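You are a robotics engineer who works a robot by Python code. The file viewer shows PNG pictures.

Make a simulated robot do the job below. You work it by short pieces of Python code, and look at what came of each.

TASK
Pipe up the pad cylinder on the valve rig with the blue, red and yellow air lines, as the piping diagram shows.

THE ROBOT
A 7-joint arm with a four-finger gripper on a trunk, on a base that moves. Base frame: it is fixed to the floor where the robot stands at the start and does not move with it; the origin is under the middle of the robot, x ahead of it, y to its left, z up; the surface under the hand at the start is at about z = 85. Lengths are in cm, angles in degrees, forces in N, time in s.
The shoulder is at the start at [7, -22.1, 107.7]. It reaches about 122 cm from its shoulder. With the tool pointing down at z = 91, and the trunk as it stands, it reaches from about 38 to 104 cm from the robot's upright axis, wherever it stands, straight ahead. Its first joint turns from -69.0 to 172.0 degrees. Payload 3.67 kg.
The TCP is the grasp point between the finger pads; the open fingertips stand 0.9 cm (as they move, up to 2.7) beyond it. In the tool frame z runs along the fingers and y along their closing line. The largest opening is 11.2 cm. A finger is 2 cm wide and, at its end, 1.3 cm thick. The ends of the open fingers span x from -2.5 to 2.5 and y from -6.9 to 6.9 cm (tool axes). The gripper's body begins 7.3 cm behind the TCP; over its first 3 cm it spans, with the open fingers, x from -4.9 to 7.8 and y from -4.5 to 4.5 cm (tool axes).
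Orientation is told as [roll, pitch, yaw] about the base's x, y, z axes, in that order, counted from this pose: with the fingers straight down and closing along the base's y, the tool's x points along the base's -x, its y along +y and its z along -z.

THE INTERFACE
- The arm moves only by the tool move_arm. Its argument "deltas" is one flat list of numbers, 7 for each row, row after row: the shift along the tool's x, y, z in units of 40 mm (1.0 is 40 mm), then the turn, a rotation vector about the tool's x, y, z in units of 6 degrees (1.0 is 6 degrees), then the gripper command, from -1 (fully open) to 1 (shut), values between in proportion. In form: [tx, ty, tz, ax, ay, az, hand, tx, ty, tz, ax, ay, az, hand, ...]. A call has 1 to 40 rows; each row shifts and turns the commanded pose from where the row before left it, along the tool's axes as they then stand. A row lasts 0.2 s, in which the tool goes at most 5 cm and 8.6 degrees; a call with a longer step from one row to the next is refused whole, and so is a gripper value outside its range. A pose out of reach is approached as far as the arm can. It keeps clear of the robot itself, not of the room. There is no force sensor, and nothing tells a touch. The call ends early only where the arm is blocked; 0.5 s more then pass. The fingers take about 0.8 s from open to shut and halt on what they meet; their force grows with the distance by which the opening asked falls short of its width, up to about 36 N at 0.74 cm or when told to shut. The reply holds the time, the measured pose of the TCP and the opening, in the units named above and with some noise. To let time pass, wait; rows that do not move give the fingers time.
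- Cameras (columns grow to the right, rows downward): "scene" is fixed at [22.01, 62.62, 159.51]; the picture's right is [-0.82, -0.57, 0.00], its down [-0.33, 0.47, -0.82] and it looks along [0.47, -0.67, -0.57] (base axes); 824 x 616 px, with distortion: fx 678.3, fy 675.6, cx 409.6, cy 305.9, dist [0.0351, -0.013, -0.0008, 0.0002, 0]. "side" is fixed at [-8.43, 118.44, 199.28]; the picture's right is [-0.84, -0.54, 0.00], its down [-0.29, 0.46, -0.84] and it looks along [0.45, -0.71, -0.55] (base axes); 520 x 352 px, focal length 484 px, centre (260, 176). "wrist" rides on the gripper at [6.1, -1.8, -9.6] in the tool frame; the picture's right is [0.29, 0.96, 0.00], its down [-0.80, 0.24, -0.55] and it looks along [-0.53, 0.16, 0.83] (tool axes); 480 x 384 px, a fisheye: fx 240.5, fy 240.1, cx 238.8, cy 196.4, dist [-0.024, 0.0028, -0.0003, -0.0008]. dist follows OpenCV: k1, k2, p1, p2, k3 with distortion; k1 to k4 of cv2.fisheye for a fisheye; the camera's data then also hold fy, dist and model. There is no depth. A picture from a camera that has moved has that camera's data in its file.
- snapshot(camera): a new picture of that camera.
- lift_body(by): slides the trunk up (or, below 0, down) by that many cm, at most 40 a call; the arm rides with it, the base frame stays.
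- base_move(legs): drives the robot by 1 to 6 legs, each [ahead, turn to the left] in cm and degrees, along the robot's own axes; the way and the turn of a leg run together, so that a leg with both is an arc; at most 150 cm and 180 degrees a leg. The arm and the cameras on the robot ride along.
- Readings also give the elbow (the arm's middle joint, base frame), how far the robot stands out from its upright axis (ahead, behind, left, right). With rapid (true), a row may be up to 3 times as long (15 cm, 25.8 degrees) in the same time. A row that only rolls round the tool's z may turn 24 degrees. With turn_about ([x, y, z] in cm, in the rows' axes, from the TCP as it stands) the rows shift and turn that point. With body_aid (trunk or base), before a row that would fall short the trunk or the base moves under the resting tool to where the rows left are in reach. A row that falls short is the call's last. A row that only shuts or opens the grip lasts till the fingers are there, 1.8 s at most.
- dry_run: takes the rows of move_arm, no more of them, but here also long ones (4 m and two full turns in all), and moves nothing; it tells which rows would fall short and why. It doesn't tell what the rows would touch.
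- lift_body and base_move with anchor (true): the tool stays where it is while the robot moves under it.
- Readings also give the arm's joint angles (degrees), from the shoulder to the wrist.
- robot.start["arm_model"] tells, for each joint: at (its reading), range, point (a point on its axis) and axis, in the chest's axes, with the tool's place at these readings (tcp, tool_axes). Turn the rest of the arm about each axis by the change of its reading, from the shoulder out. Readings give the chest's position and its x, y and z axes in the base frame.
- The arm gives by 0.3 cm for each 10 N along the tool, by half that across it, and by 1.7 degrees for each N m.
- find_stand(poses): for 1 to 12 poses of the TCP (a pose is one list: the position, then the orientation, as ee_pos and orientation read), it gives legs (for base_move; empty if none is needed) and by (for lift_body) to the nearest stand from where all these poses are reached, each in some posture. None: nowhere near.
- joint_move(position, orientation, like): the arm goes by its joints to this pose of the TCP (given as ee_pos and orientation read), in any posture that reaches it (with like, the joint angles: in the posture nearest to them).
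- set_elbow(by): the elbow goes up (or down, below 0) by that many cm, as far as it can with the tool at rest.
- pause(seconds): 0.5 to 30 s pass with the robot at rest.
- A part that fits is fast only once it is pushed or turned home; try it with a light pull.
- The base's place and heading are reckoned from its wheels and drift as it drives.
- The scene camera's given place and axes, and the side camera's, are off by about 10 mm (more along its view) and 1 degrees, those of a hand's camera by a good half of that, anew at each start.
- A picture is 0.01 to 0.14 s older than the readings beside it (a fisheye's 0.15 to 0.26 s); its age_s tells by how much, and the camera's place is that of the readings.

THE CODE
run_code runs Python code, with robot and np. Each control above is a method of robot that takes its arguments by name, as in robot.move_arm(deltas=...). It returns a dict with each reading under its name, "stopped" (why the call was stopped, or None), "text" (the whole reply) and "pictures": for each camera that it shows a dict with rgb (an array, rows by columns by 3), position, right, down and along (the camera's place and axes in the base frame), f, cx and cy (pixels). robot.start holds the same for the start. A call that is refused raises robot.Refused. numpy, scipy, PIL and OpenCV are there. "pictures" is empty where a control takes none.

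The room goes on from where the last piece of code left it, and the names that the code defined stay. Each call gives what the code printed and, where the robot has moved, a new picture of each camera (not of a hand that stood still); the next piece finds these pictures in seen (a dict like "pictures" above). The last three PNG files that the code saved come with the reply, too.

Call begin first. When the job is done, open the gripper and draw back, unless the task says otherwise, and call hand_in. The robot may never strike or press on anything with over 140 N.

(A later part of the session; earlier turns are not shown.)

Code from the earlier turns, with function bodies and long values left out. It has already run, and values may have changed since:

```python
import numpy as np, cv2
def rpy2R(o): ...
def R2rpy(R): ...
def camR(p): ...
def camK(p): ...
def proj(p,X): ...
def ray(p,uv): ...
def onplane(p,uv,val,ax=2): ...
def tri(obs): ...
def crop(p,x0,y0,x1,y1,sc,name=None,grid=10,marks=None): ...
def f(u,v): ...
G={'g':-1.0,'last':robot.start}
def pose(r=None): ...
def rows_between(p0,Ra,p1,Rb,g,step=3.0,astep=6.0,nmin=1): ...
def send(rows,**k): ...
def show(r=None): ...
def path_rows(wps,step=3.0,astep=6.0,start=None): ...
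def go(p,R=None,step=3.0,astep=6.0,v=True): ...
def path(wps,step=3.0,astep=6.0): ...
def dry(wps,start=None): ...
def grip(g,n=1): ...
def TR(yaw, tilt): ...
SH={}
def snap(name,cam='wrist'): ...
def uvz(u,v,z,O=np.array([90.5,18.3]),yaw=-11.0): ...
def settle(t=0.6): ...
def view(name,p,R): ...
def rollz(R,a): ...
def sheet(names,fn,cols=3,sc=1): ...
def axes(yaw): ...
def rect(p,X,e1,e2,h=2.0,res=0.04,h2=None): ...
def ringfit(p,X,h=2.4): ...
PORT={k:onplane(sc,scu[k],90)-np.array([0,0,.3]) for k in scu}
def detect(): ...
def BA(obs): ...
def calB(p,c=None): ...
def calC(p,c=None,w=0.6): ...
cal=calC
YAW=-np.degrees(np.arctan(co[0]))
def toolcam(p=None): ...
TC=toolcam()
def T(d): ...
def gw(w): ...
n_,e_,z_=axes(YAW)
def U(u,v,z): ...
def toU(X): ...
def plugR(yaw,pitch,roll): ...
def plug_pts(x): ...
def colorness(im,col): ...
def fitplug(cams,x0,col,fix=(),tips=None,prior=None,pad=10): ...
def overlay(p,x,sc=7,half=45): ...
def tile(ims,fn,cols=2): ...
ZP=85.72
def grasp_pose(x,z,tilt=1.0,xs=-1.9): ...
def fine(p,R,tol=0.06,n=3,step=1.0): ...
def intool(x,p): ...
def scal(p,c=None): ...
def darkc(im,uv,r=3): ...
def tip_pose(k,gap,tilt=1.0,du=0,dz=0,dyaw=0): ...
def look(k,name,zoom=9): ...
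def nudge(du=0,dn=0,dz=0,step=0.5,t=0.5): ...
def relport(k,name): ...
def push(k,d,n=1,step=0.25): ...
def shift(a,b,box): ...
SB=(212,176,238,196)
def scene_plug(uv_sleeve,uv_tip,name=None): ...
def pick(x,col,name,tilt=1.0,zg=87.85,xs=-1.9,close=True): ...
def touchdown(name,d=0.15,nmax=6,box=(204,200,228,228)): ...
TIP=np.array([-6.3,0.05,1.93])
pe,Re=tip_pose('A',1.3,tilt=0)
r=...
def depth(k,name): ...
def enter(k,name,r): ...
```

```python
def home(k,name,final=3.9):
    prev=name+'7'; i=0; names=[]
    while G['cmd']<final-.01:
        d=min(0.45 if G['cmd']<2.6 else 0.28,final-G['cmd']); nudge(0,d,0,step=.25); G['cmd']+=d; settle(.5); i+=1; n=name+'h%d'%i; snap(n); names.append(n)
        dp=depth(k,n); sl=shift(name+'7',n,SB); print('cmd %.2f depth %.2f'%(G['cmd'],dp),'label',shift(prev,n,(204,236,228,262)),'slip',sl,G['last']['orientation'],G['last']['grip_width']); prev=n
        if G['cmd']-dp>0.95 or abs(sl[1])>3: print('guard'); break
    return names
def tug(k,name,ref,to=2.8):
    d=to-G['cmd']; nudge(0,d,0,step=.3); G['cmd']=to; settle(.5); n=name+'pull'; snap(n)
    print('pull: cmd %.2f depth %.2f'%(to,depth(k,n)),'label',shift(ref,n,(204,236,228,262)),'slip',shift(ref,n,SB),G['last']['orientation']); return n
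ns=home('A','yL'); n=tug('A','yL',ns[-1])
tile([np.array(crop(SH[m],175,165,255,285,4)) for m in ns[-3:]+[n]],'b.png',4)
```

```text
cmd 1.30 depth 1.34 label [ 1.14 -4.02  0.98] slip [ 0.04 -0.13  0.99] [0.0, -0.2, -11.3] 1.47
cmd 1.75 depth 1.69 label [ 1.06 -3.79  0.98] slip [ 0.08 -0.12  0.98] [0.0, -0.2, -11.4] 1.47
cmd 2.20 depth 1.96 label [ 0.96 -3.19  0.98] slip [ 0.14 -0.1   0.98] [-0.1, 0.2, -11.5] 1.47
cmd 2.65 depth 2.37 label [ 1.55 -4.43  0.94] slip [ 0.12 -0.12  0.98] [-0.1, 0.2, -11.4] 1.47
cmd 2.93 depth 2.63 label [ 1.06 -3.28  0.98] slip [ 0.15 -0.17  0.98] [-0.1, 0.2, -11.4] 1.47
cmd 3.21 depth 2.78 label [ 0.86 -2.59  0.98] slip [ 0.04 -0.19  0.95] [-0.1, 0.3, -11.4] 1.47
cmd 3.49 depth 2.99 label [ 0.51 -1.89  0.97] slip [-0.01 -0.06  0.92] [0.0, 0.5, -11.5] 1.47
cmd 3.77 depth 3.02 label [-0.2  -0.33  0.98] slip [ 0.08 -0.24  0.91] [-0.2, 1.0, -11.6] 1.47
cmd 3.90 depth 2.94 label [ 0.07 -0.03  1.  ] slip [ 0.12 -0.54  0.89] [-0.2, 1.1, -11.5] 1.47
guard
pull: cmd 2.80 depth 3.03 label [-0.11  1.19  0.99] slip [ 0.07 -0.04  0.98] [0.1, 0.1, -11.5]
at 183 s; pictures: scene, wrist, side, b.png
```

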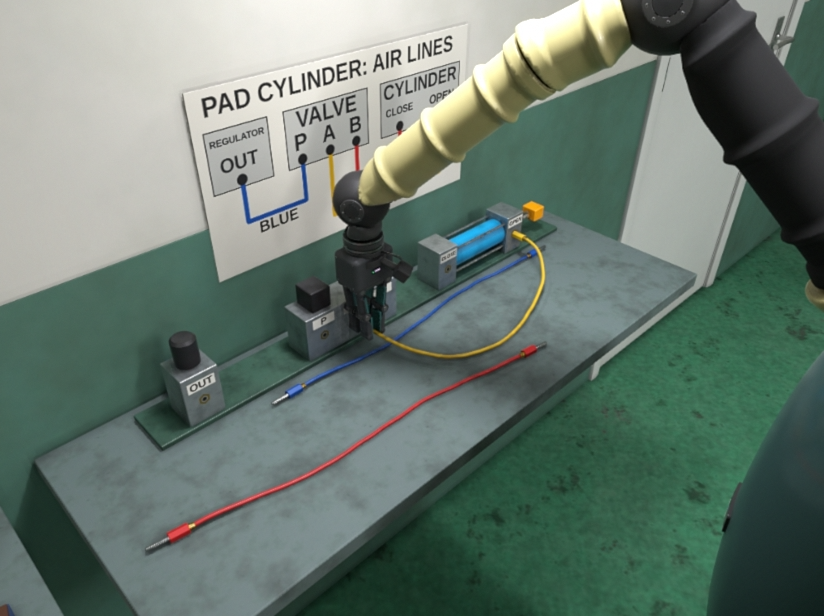

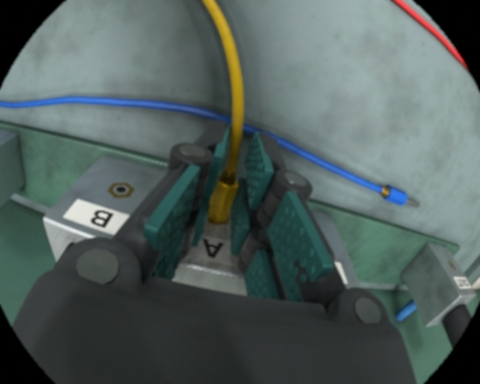

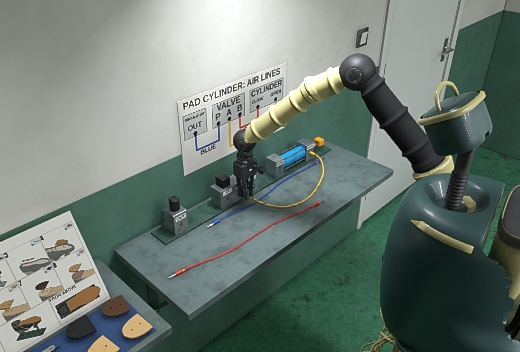

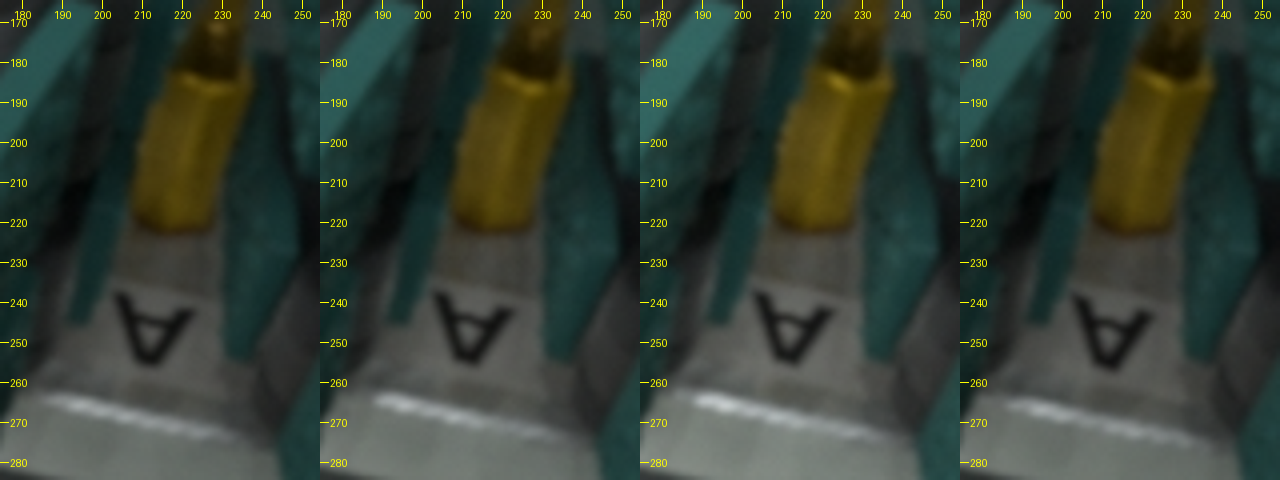

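```python
def letgo(k,name,neutral=3.05,w=3.2):
    nudge(0,3.6-G['cmd'],0,step=.3); settle(.5); nudge(0,neutral-3.6,0,step=.3); settle(.5)
    grip(gw(w)); settle(.5); snap(name+'open')
    p,R=pose(); path([(p-0.8*n_+z_*1.0,R),(p-2.5*n_+z_*6,R),(p-5*n_+z_*9,R)],step=1.5)
letgo('A','yL')
x=scene_plug((529.5,350.5),(547,344.5))
grip(gw(3.6))
p,R=grasp_pose(x,93,0)
wps=[(U(44,20,100),TR(x[3],0)),(p,R)]
print(dry(wps)); path(wps); settle(); snap('rR1')
x,dl=fitplug([cal(SH['rR1'])],x,'r',fix=(2,4,5)); print(x,dl)
tile([overlay(cal(SH['rR1']),x)],'a.png',1)
```

```text
t 185.7 pos [80.16, -9.72, 91.9] ori [-0.3, 0.1, -11.9] w 3.28 q [138.5, -1.7, 12.2, 92.4, -9.7, -47.2, 28.7]
t 188.3 pos [75.03, -8.49, 100.87] ori [-0.3, 0.0, -11.8] w 3.28 q [148.4, -1.0, 14.5, 98.1, -8.9, -51.5, 30.4]
scene plug [  56.27  -24.32   85.72 -118.83    0.     30.  ] [48.43 23.45 85.72]
t 189.0 pos [74.99, -8.47, 100.88] ori [-0.3, 0.1, -11.8] w 3.63 q [148.5, -1.0, 14.5, 98.1, -8.9, -51.5, 30.4]
every row is in reach
t 194.3 pos [57.53, -23.23, 92.7] ori [-0.1, 0.2, -119.0] w 3.63 q [157.1, -8.6, -6.5, 127.3, 20.5, -32.1, 98.7]
[  56.52  -24.48   85.72 -109.44    0.     30.  ] [0.66]
at 195 s; pictures: scene, wrist, side, a.png
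```

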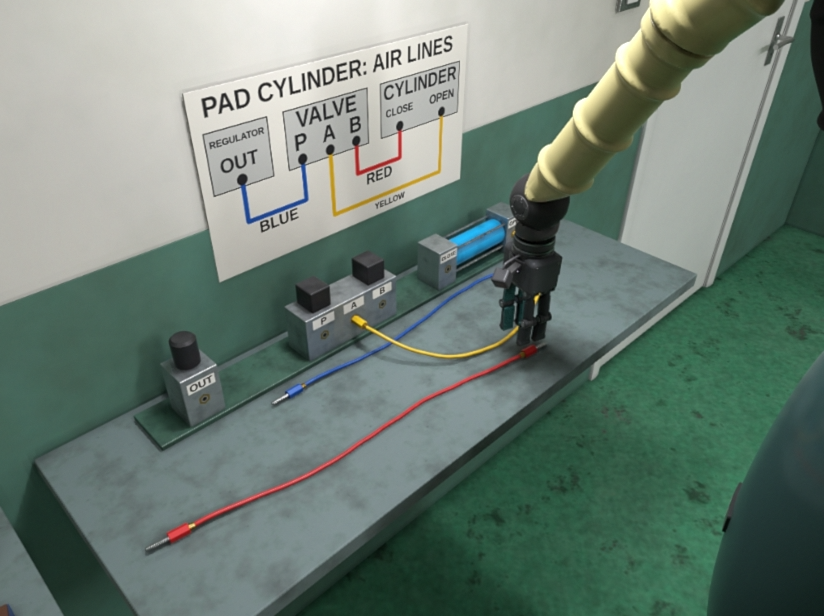

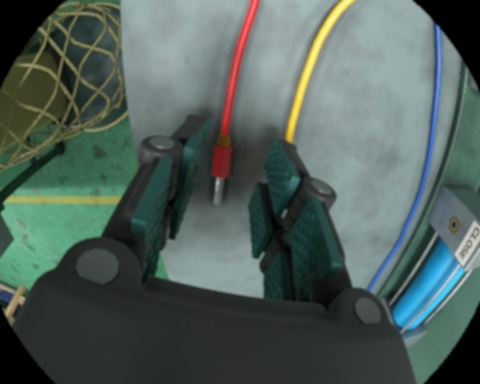

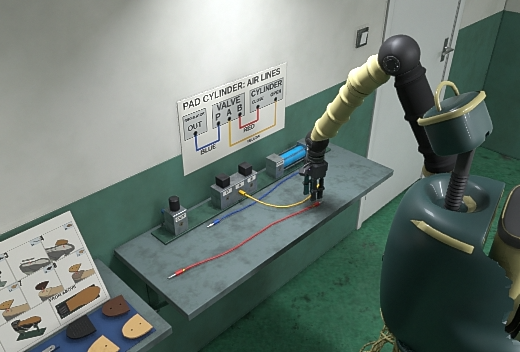

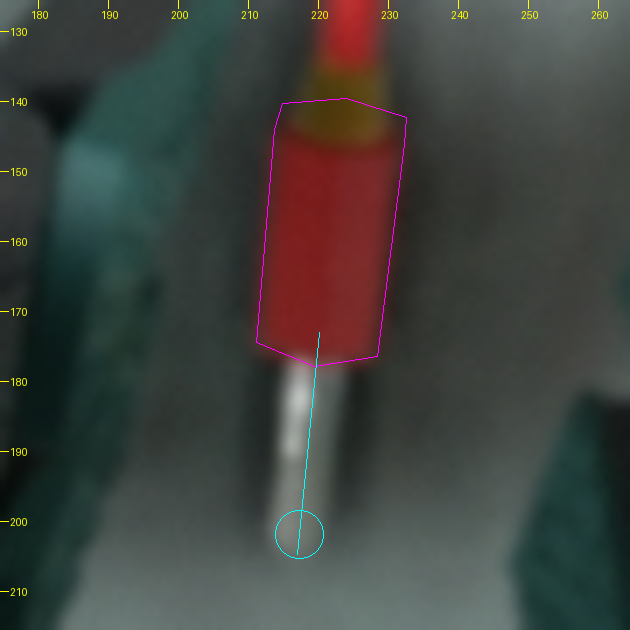

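```python
def pick2(x,col,name,xs=-1.9,tilt=0,w=3.0):
    if abs(G['last']['grip_width']-w)>.35: grip(gw(w))
    xa=pick(x,col,name,tilt=tilt,zg=87.9+2.5*np.sin(np.radians(tilt)),xs=xs,close=False)
    grip(gw(2.3)); settle(.5)
    ok=touchdown(name,nmax=4)
    nudge(0,0,0.08); settle(.5); snap(name+'pre')
    xb,dl=fitplug([cal(SH[name+'pre'])],xa,col,fix=(2,4,5)); print('pre',xb,intool(xb,SH[name+'pre']))
    grip(gw(1.7)); grip(1.0); settle(.5); snap(name+'4')
    nudge(0,0,1.0,step=.4); nudge(0,0,2.5,step=.6); settle(1.0); show(); snap(name+'4c')
    tile([np.array(crop(SH[n],175,145,255,265,4.5,marks=proj(TC,TIP))) for n in [name+'pre',name+'4',name+'4c','yL4c']],'b.png',4)
    return xb
xb=pick2(x,'r','rR')
```

```text
t 195.5 pos [57.54, -23.24, 92.69] ori [-0.1, 0.2, -119.0] w 3.03 q [157.0, -8.6, -6.5, 127.3, 20.5, -32.1, 98.7]
[  56.49  -24.27   85.72 -110.45    0.     30.  ] [0.45]
fine 0 [ 0.09  0.08 -0.01] [ 0.06 -0.13  0.15]
[  56.55  -24.29   85.72 -110.36    0.     30.  ] [0.57] (array([-2.05,  0.02,  2.16]), array([-1., -0., -0.]))
t 199.1 pos [57.28, -22.38, 87.98] ori [0.1, 0.1, -110.2] w 2.31 q [152.7, -6.6, -4.1, 128.4, 18.3, -25.6, 93.0]
1 z 87.99 87.96 [0.59 1.65 0.98] [-0.11  0.13  0.99] [0.1, 0.1, -110.2]
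2 z 87.67 87.69 [-1.67  0.95  0.98] [-0.02 -0.08  0.99] [0.0, 0.0, -110.3]
3 z 87.67 87.69 [0. 0. 1.] [ 0.03 -0.05  0.99] [0.0, 0.0, -110.3]
pre [  56.67  -24.27   85.72 -111.36    0.     30.  ] (array([-2.02,  0.01,  1.97]), array([-1.  , -0.02, -0.  ]))
t 204.0 pos [57.15, -22.32, 87.8] ori [0.0, 0.0, -110.2] w 1.76 q [152.3, -6.7, -4.1, 128.4, 18.4, -25.3, 92.9]
t 204.8 pos [57.18, -22.31, 87.78] ori [0.0, 0.0, -110.2] w 1.47 q [152.3, -6.7, -4.1, 128.4, 18.4, -25.4, 92.9]
t 208.9 pos [57.14, -22.19, 91.17] ori [0.0, 0.0, -110.2] w 1.47 q [156.1, -7.4, -4.4, 128.1, 17.5, -29.6, 93.8]
at 209 s; pictures: scene, wrist, side, a.png, b.png
```

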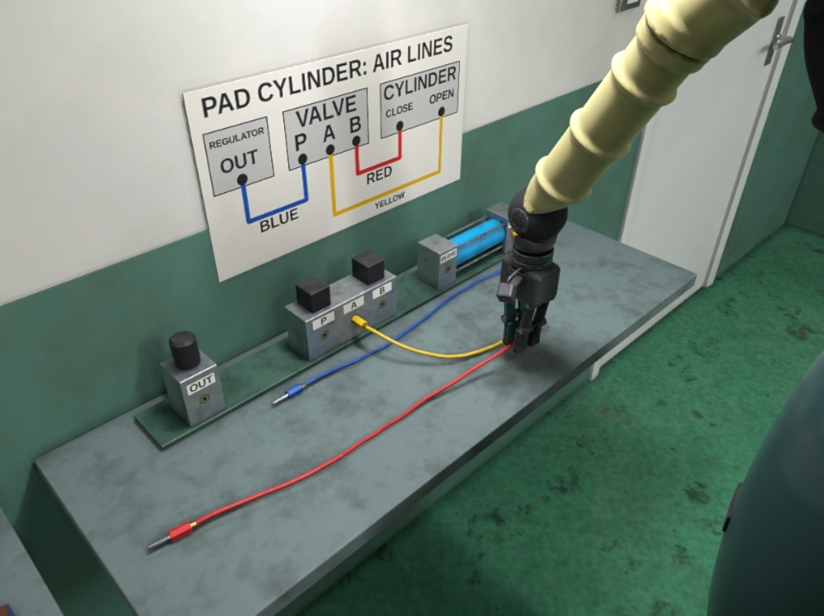

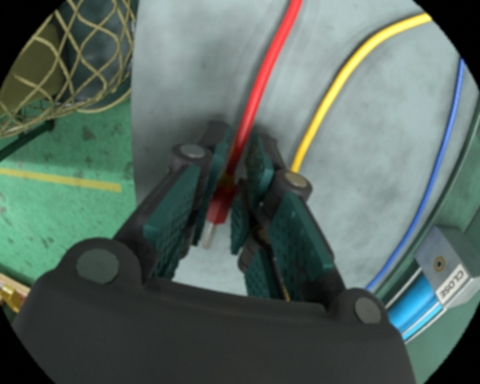

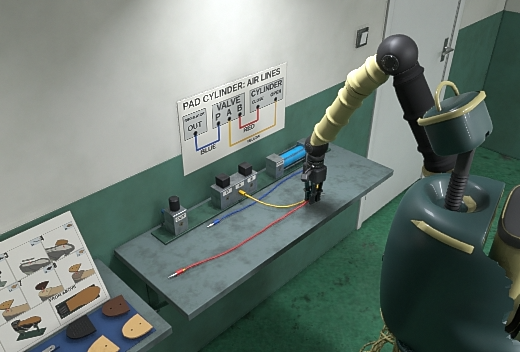

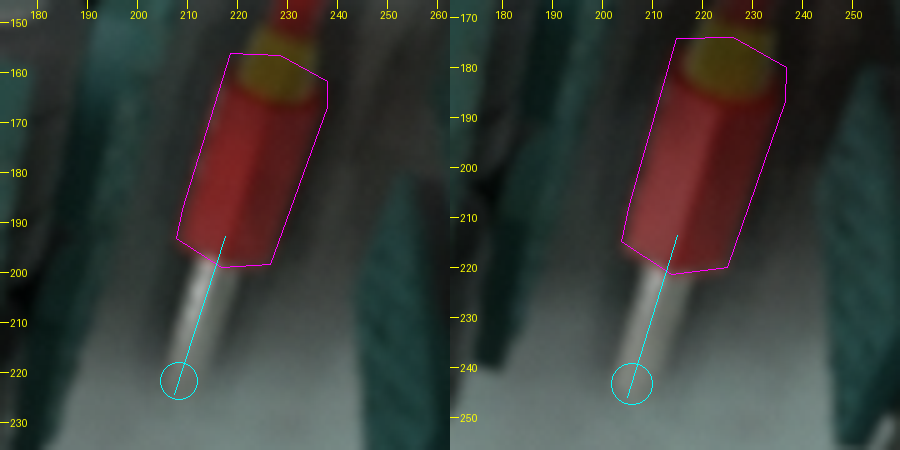

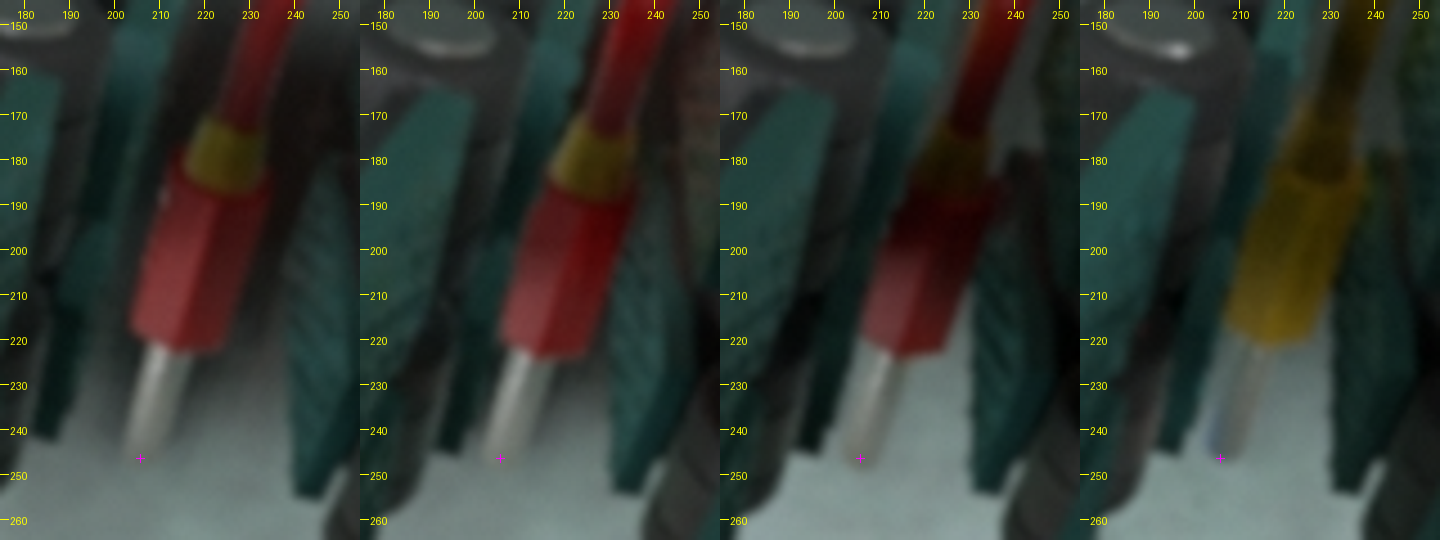

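```python
TIP=np.array([-6.5,0.07,1.93]); print(proj(TC,TIP))
pe,Re=tip_pose('CLOSE',1.3,tilt=0)
path([(U(54,20,95),TR(YAW-75,0)),(U(55,13,95),TR(YAW-20,0))],step=1.2,astep=3.5)
if G['last']['grip_width']>1.2:
    go(pe,Re,step=1,astep=3); fine(pe,Re,tol=.15,n=1); look('CLOSE','rR5'); r=relport('CLOSE','rR5')
    tile([np.array(crop(SH[n],175,165,255,285,5)) for n in ['rR4c','rR5']],'b.png',2)
```

```text
[[205.38 248.35]]
t 214.2 pos [64.98, -33.16, 95.01] ori [-0.2, 0.2, -32.1] w 1.47 q [155.0, 15.2, -2.2, 115.0, -20.0, -40.7, 39.0]
t 216.7 pos [70.9, -31.62, 92.12] ori [0.1, 0.0, -12.0] w 1.47 q [147.4, 18.3, 4.0, 107.8, -26.4, -42.4, 25.6]
fine 0 [0.08 0.02 0.03] [ 0.2  -0.04  0.16]
tip-port (u,gap,z) [-0.07  1.25  0.01] w 1.47 ori [0.2, 0.0, -11.7]
visual tip-port [-0.07  1.25 -0.08] score 0.93 port px [201.1  259.64]
at 218 s; pictures: scene, wrist, side, a.png, b.png
```

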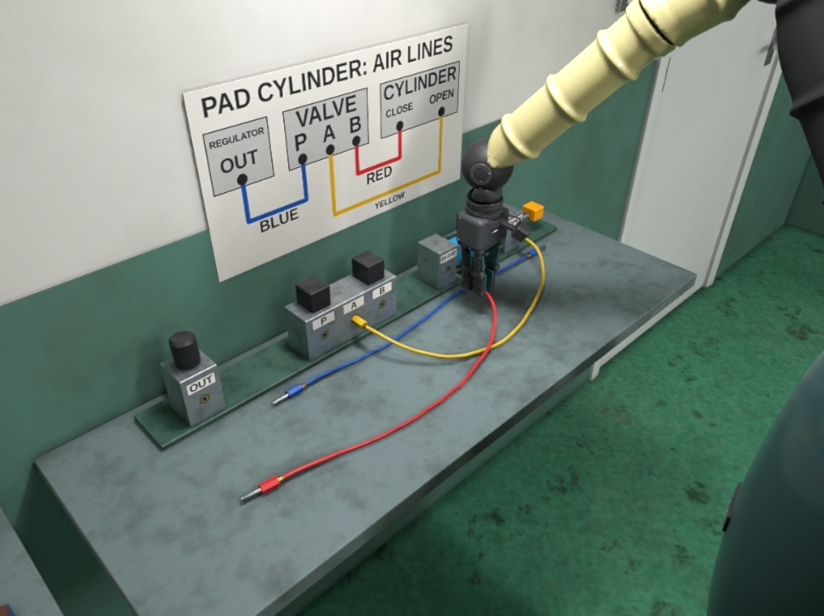

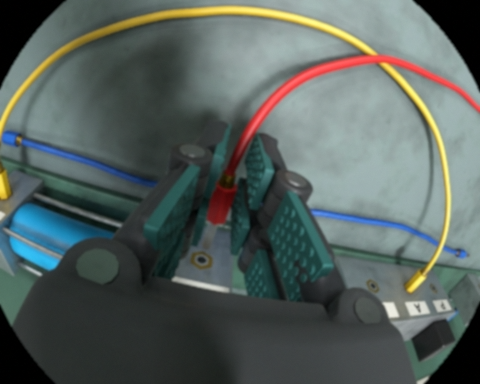

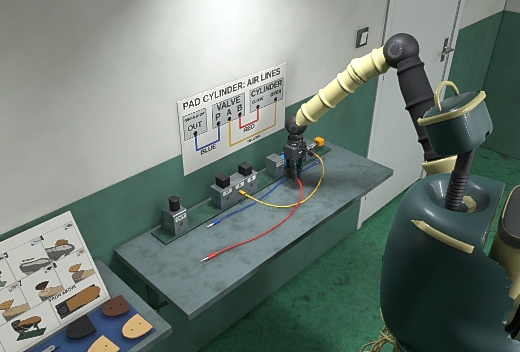

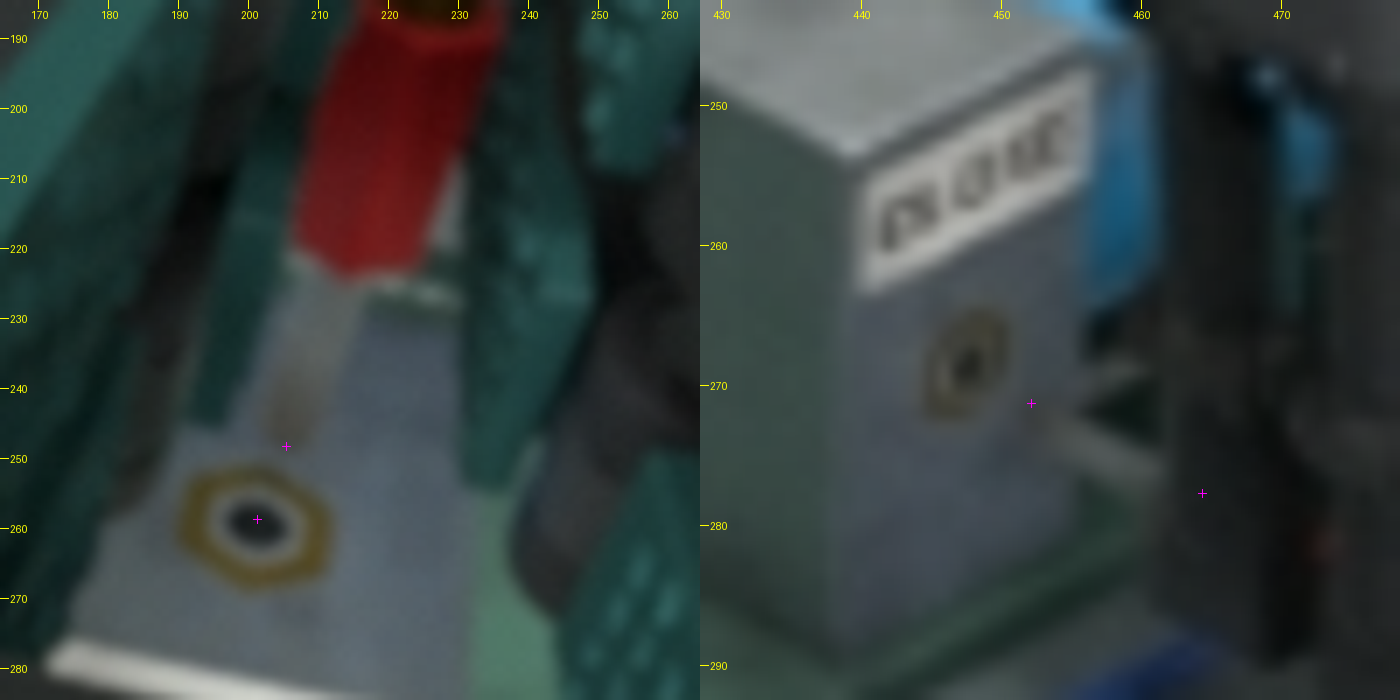

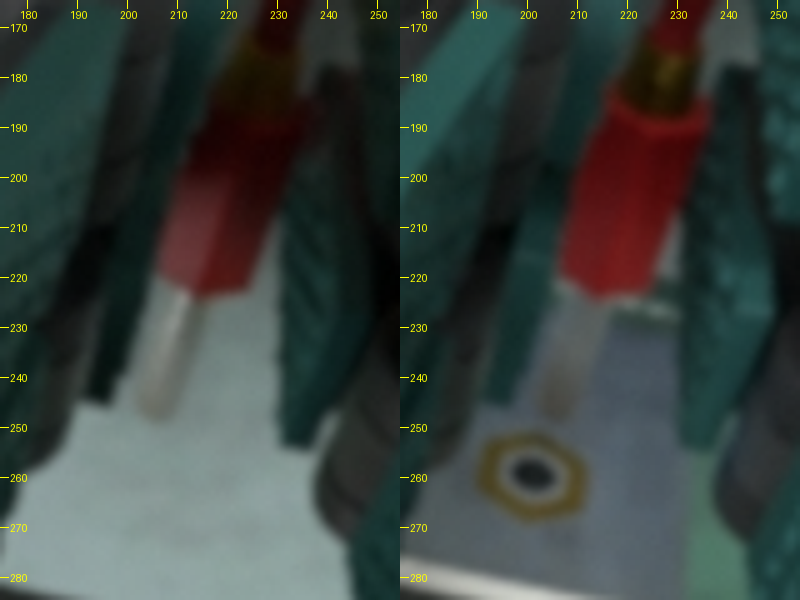

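```python
r[2]-=0.02
SB=(212,178,238,198)
enter('CLOSE','rR',r)
```

```text
tip-port (u,gap,z) [-0.21  0.14  0.05] w 1.47 ori [-0.2, -0.3, -11.5]
moved [ 0.19  0.3  -0.07] depth 0.21 [-0.2, -0.4, -11.7] 1.47
moved [-0.11  0.75  0.07] depth 0.97 [-0.3, -0.5, -11.8] 1.47
tip-port (u,gap,z) [-0.03 -0.92  0.12] w 1.47 ori [-0.3, -0.5, -11.8]
cmd 0.85 slip [ 0.07 -0.17  0.91]
at 223 s; pictures: scene, wrist, side, a.png, b.png
```

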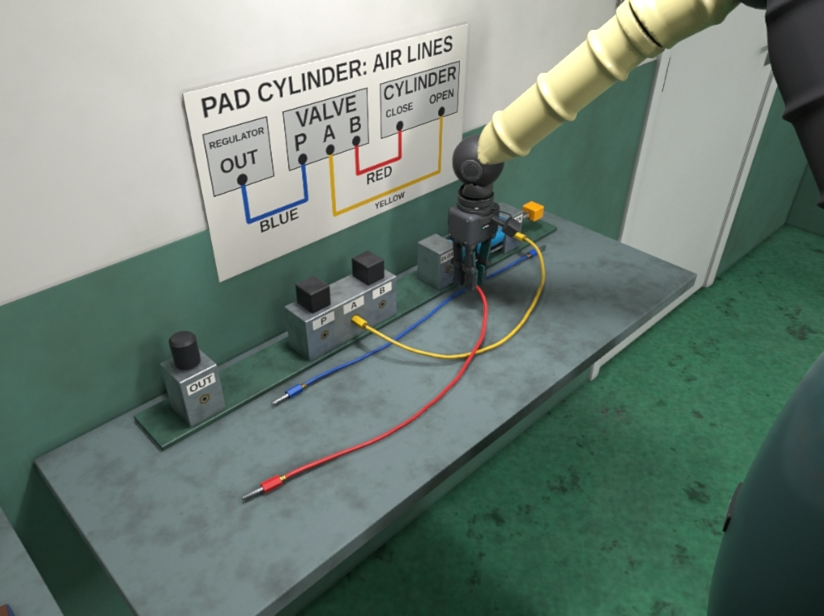

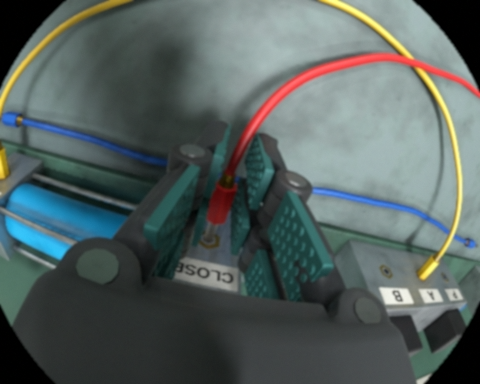

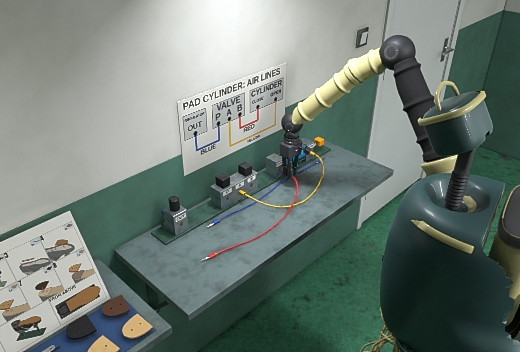

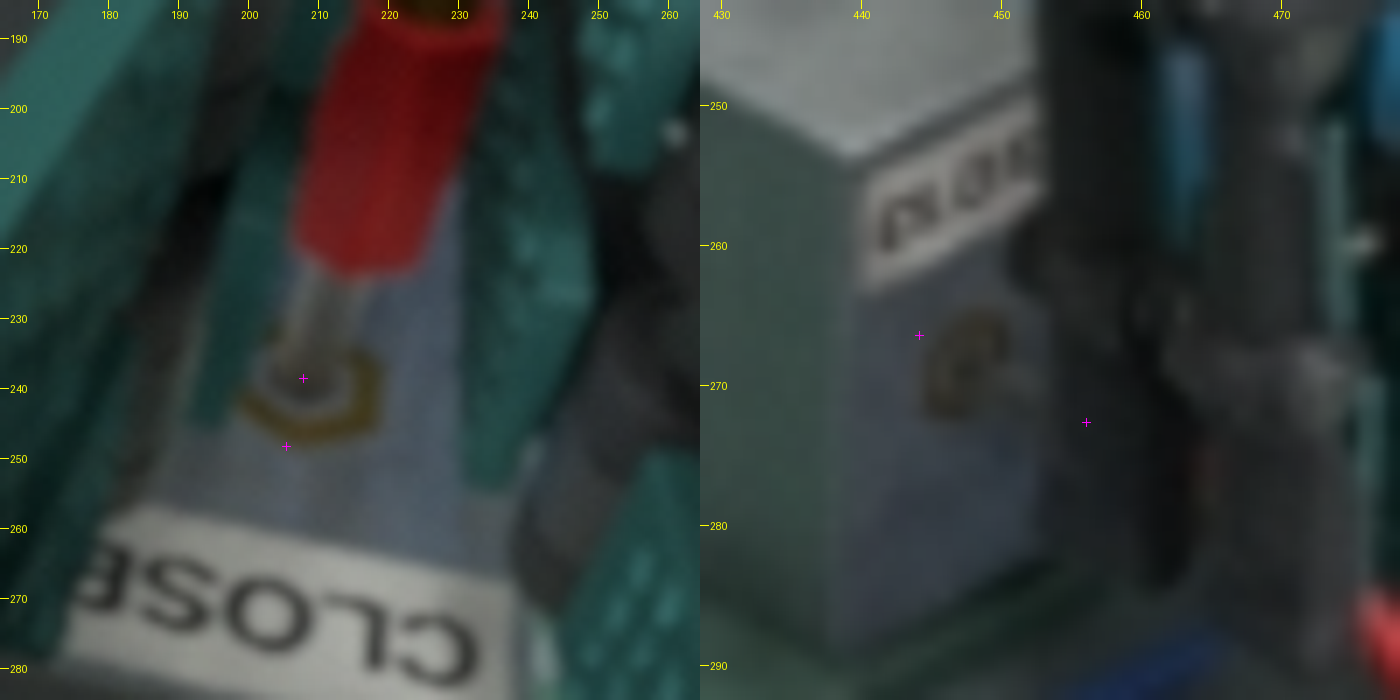

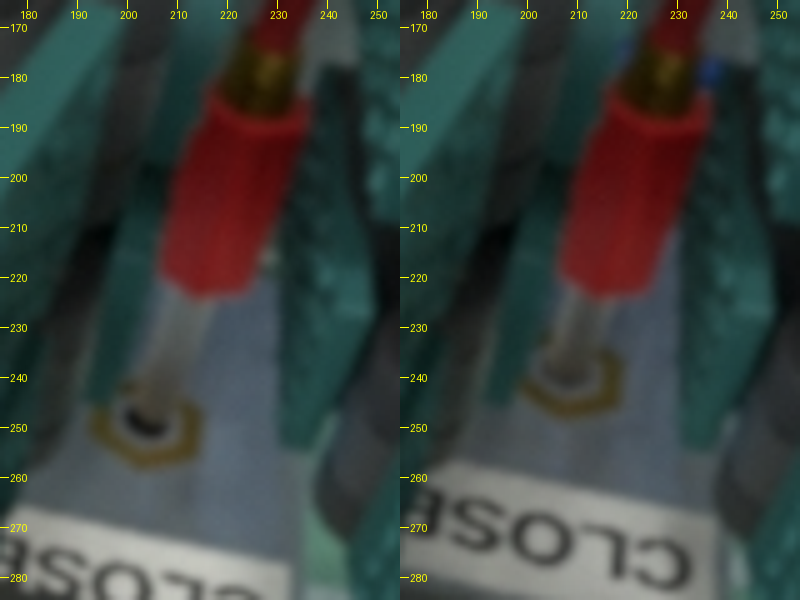

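```python
ns=home('CLOSE','rR'); n=tug('CLOSE','rR',ns[-1])
tile([np.array(crop(SH[m],175,165,255,285,4)) for m in ns[-3:]+[n]],'b.png',4)
```

```text
cmd 1.30 depth 1.28 label [ 1.09 -3.31  0.97] slip [-0.12 -0.04  0.97] [-0.3, -0.4, -11.7] 1.47
cmd 1.75 depth 1.69 label [ 1.53 -4.16  0.98] slip [-0.07 -0.15  0.96] [-0.3, -0.5, -11.9] 1.47
cmd 2.20 depth 1.86 label [ 0.33 -2.14  0.99] slip [-0.09 -0.15  0.96] [-0.4, -0.3, -11.6] 1.47
cmd 2.65 depth 2.35 label [ 0.64 -4.8   0.97] slip [-0.08 -0.14  0.95] [-0.4, -0.1, -11.8] 1.47
cmd 2.93 depth 2.54 label [ 1.08 -3.56  0.97] slip [-0.03 -0.2   0.94] [-0.4, -0.1, -11.8] 1.47
cmd 3.21 depth 2.86 label [ 1.1  -2.7   0.97] slip [-0.03 -0.08  0.95] [-0.4, -0.3, -11.6] 1.47
cmd 3.49 depth 2.90 label [ 0.47 -1.37  0.97] slip [ 0.02 -0.17  0.93] [-0.3, 0.2, -11.6] 1.47
cmd 3.77 depth 2.93 label [ 0.23 -0.17  0.99] slip [-0.03 -0.29  0.89] [-0.3, 0.6, -11.7] 1.47
cmd 3.90 depth 2.93 label [ 0.18 -0.03  1.  ] slip [-0.05 -0.35  0.9 ] [-0.3, 0.7, -11.7] 1.47
guard
pull: cmd 2.80 depth 2.90 label [-0.27  1.1   0.98] slip [ 0.03 -0.09  0.98] [-0.3, -0.3, -11.7]
at 235 s; pictures: scene, wrist, side, b.png
```

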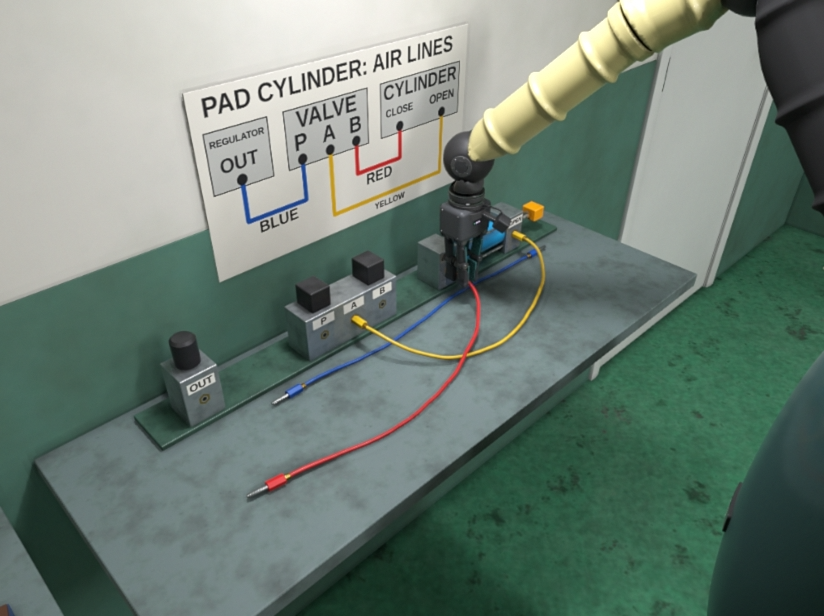

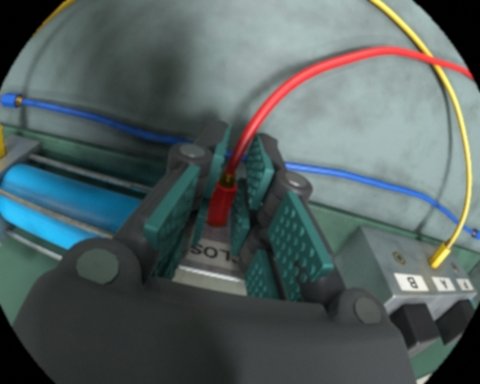

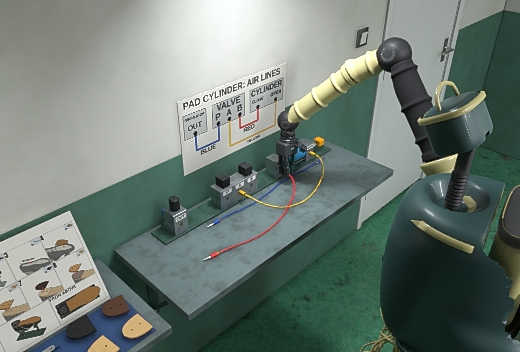

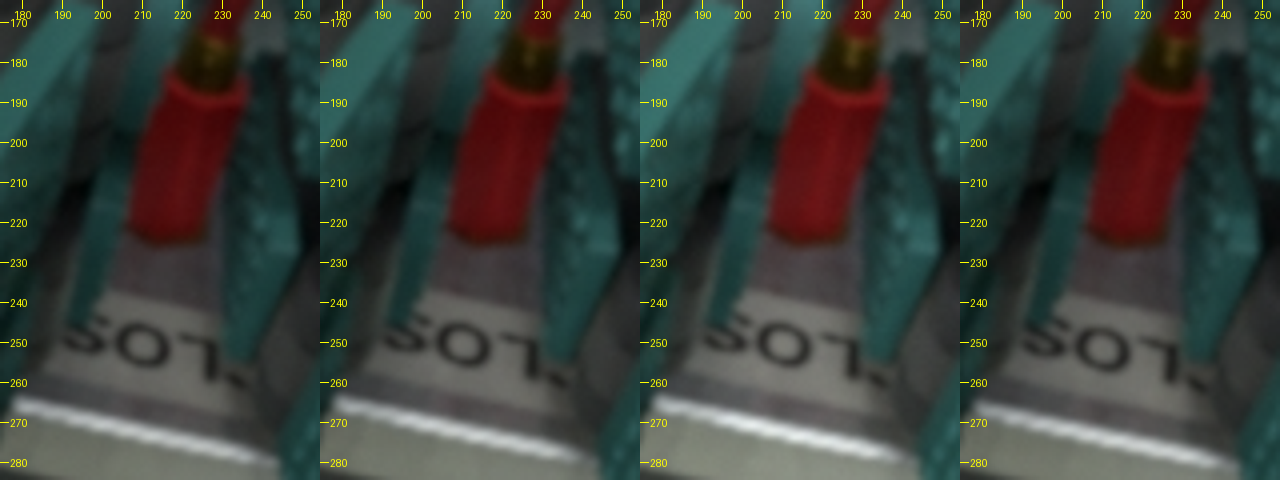

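```python
n=tug('CLOSE','rR',ns[-1],to=2.55)
letgo('CLOSE','rR',neutral=2.95)
ps=snap('s1','scene'); seen_s=ps
crop(ps,230,460,310,520,10,'b.png')
S=scal(ps); a=onplane(S,(276,482),ZP); b=onplane(S,(247,498),ZP); x=np.r_[a,np.degrees(np.arctan2(b[1]-a[1],b[0]-a[0])),0,30]; print(x,toU(a))
grip(gw(3.6))
p,R=grasp_pose(x,93,0)
wps=[(U(30,16,102),TR(30,0)),(U(8,18,100),TR(x[3],0)),(p,R)]
print(dry(wps)); path(wps); settle(); snap('rL1')
x,dl=fitplug([cal(SH['rL1'])],x,'r',fix=(2,4,5)); print(x,dl)
tile([overlay(cal(SH['rL1']),x)],'a.png',1)
```

```text
pull: cmd 2.55 depth 2.93 label [-0.25  1.25  0.98] slip [ 0.02 -0.05  0.98] [-0.2, -0.4, -11.7]
t 239.0 pos [74.83, -32.44, 91.76] ori [-0.3, -0.1, -11.8] w 3.24 q [144.0, 18.5, 5.3, 101.7, -26.4, -45.1, 24.3]
t 241.6 pos [69.99, -31.35, 100.76] ori [-0.3, -0.3, -11.8] w 3.24 q [154.8, 18.7, 5.0, 107.1, -25.5, -50.6, 25.1]
[72.35 21.45 85.72 72.44  0.   30.  ] [ 0.33 17.12 85.72]
t 242.2 pos [69.99, -31.34, 100.88] ori [-0.3, -0.2, -11.8] w 3.62 q [154.8, 18.8, 5.0, 107.0, -25.4, -50.7, 25.0]
every row is in reach
t 246.7 pos [71.75, 19.73, 93.27] ori [-0.1, 0.1, 72.7] w 3.62 q [131.1, -6.1, 44.3, 87.3, -35.0, -56.3, -15.3]
[72.28 21.44 85.72 69.79  0.   30.  ] [0.79]
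at 247 s; pictures: scene, wrist, side, b.png, a.png
```

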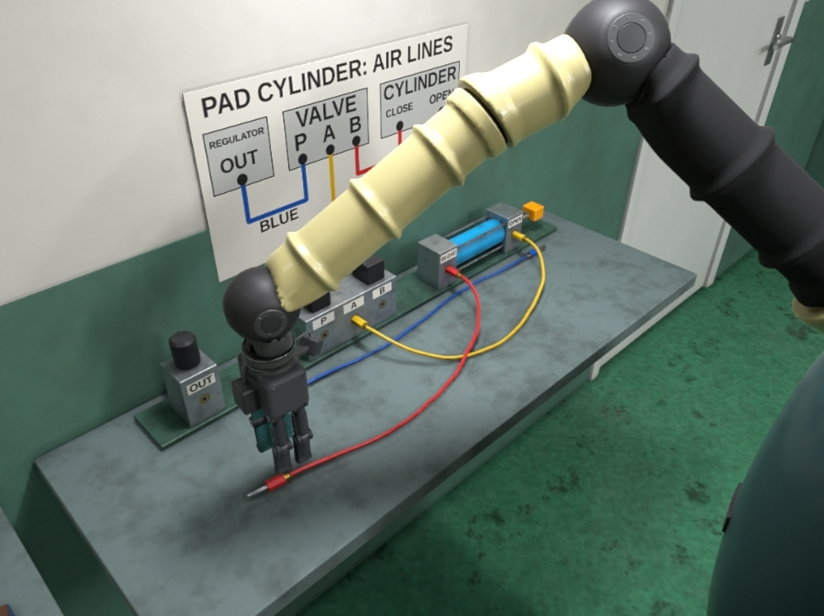

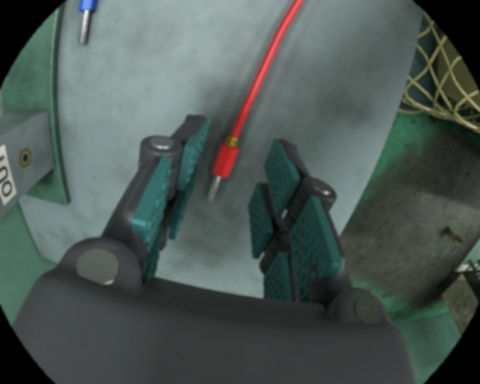

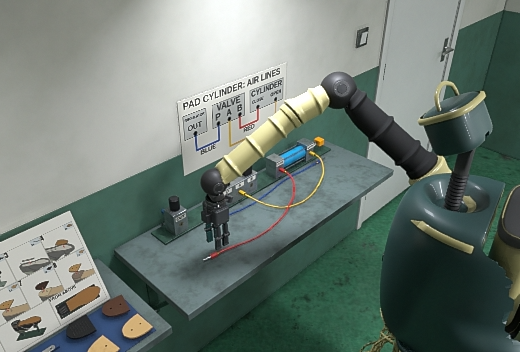

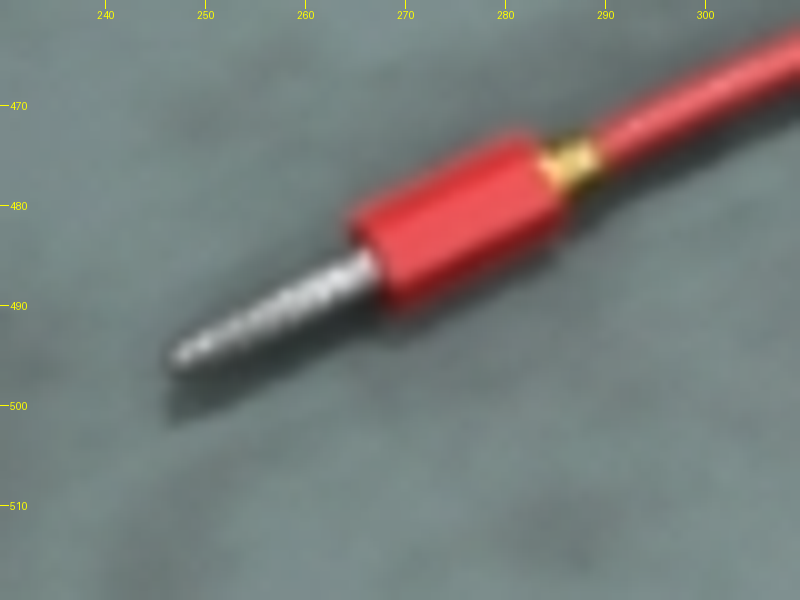

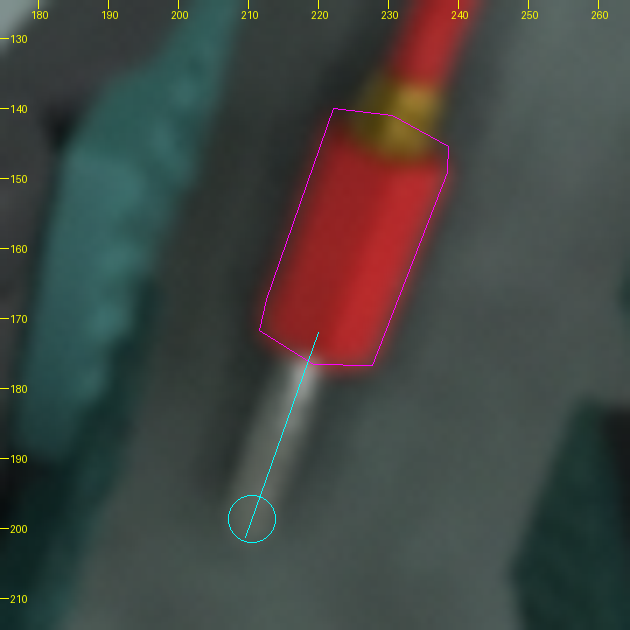

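```python
xb=pick2(x,'r','rL',xs=-1.95,w=3.6)
```

```text
[72.24 21.3  85.72 68.58  0.   30.  ] [0.38]
fine 2 [ 0.09 -0.05 -0.05] [ 0.26 -0.43 -0.18]
[72.25 21.27 85.72 68.    0.   30.  ] [0.54] (array([-2.01,  0.1 ,  2.14]), array([-1.  , -0.01,  0.01]))
t 252.7 pos [71.58, 19.43, 87.84] ori [-0.3, -0.4, 68.4] w 2.32 q [128.8, -7.6, 41.7, 88.7, -35.9, -51.0, -10.4]
1 z 87.75 87.73 [-0.9   0.62  0.98] [-1.18  0.88  1.  ] [-0.3, -0.4, 68.4]
2 z 87.72 87.71 [0.28 0.35 0.98] [-0.04  0.76  1.  ] [-0.1, -0.3, 68.3]
pre [72.24 21.35 85.72 67.49  0.   30.  ] (array([-2.  ,  0.03,  2.  ]), array([-1.  , -0.01,  0.  ]))
t 256.6 pos [71.56, 19.49, 87.68] ori [-0.1, -0.2, 68.3] w 1.56 q [128.6, -7.7, 41.6, 88.5, -35.8, -51.2, -10.5]
t 257.4 pos [71.51, 19.47, 87.67] ori [0.0, -0.2, 68.3] w 1.47 q [128.6, -7.7, 41.6, 88.6, -35.8, -51.1, -10.5]
t 261.1 pos [71.34, 19.39, 91.09] ori [0.0, -0.2, 68.3] w 1.47 q [130.8, -6.9, 42.8, 88.3, -34.5, -53.6, -11.3]
at 261 s; pictures: scene, wrist, side, a.png, b.png
```

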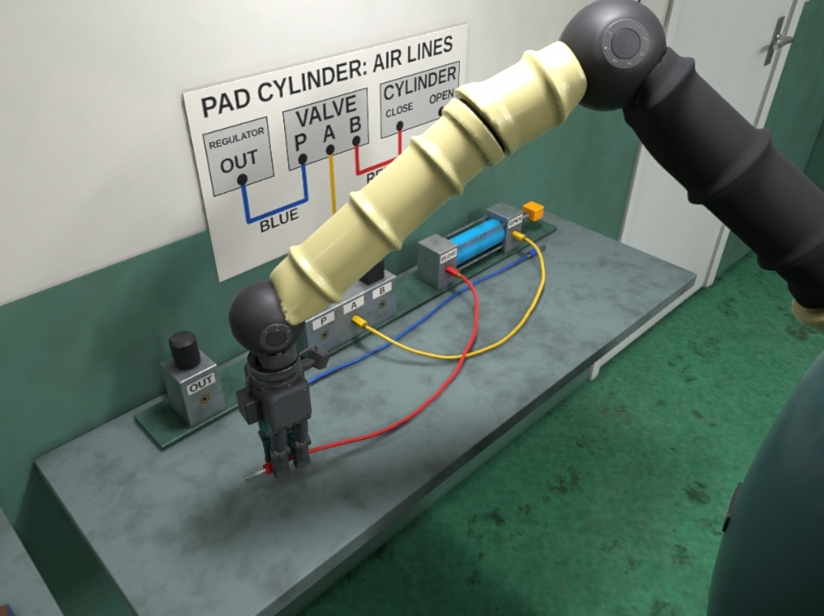

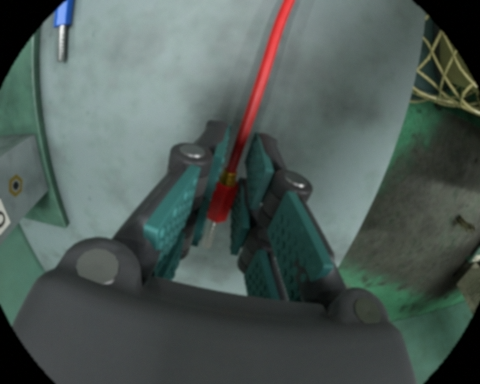

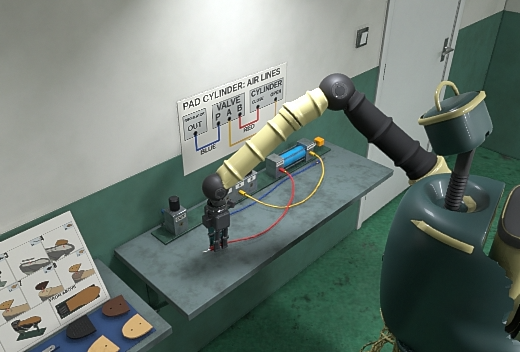

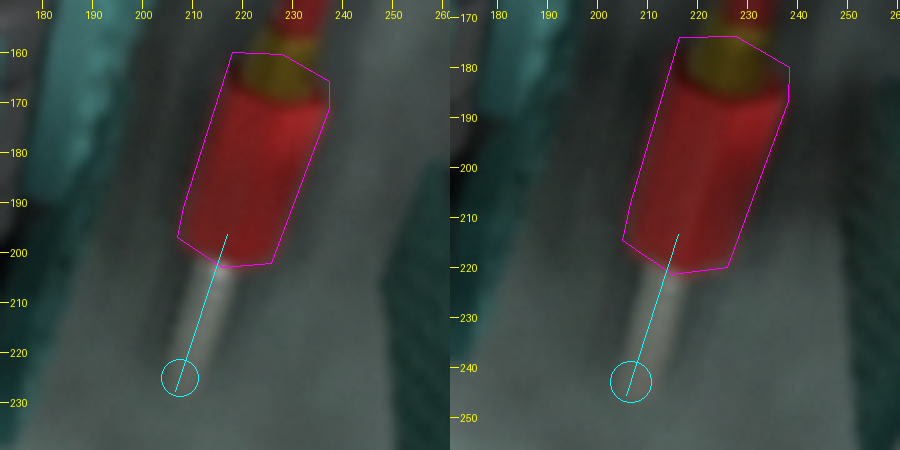

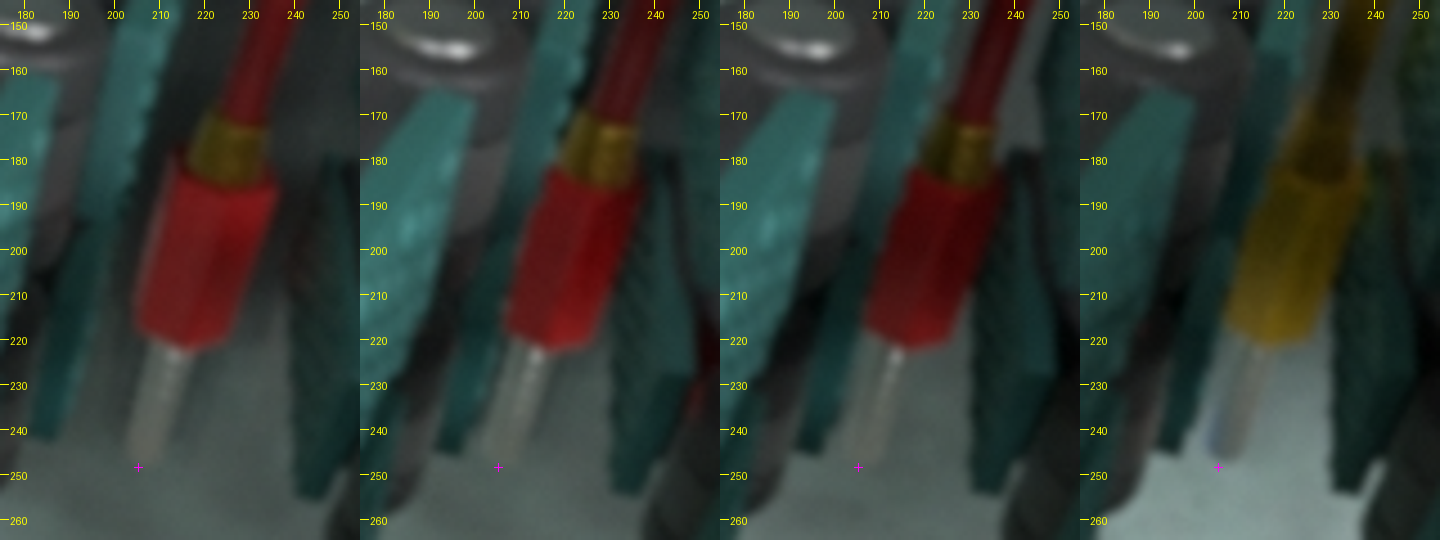

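```python
TIP=np.array([-6.35,0.07,1.95]); print(proj(TC,TIP))
pe,Re=tip_pose('B',1.5,tilt=0)
wps=[(U(12,16,95),TR(45,0)),(U(25,12,97),TR(12,0)),(U(35.5,9,97),TR(YAW,0))]
print(dry(wps+[(pe,Re)])); path(wps,step=1.2,astep=3.5); settle(); show()
```

```text
[[205.82 246.8 ]]
every row is in reach
t 267.8 pos [73.24, -14.58, 97.11] ori [0.2, 0.1, -11.6] w 1.47 q [147.3, 6.9, 14.6, 103.7, -18.4, -47.0, 33.3]
t 268.4 pos [73.24, -14.58, 97.11] ori [0.2, 0.1, -11.6] w 1.47 q [147.3, 6.9, 14.6, 103.7, -18.4, -47.0, 33.3]
at 268 s; pictures: scene, wrist, side
```

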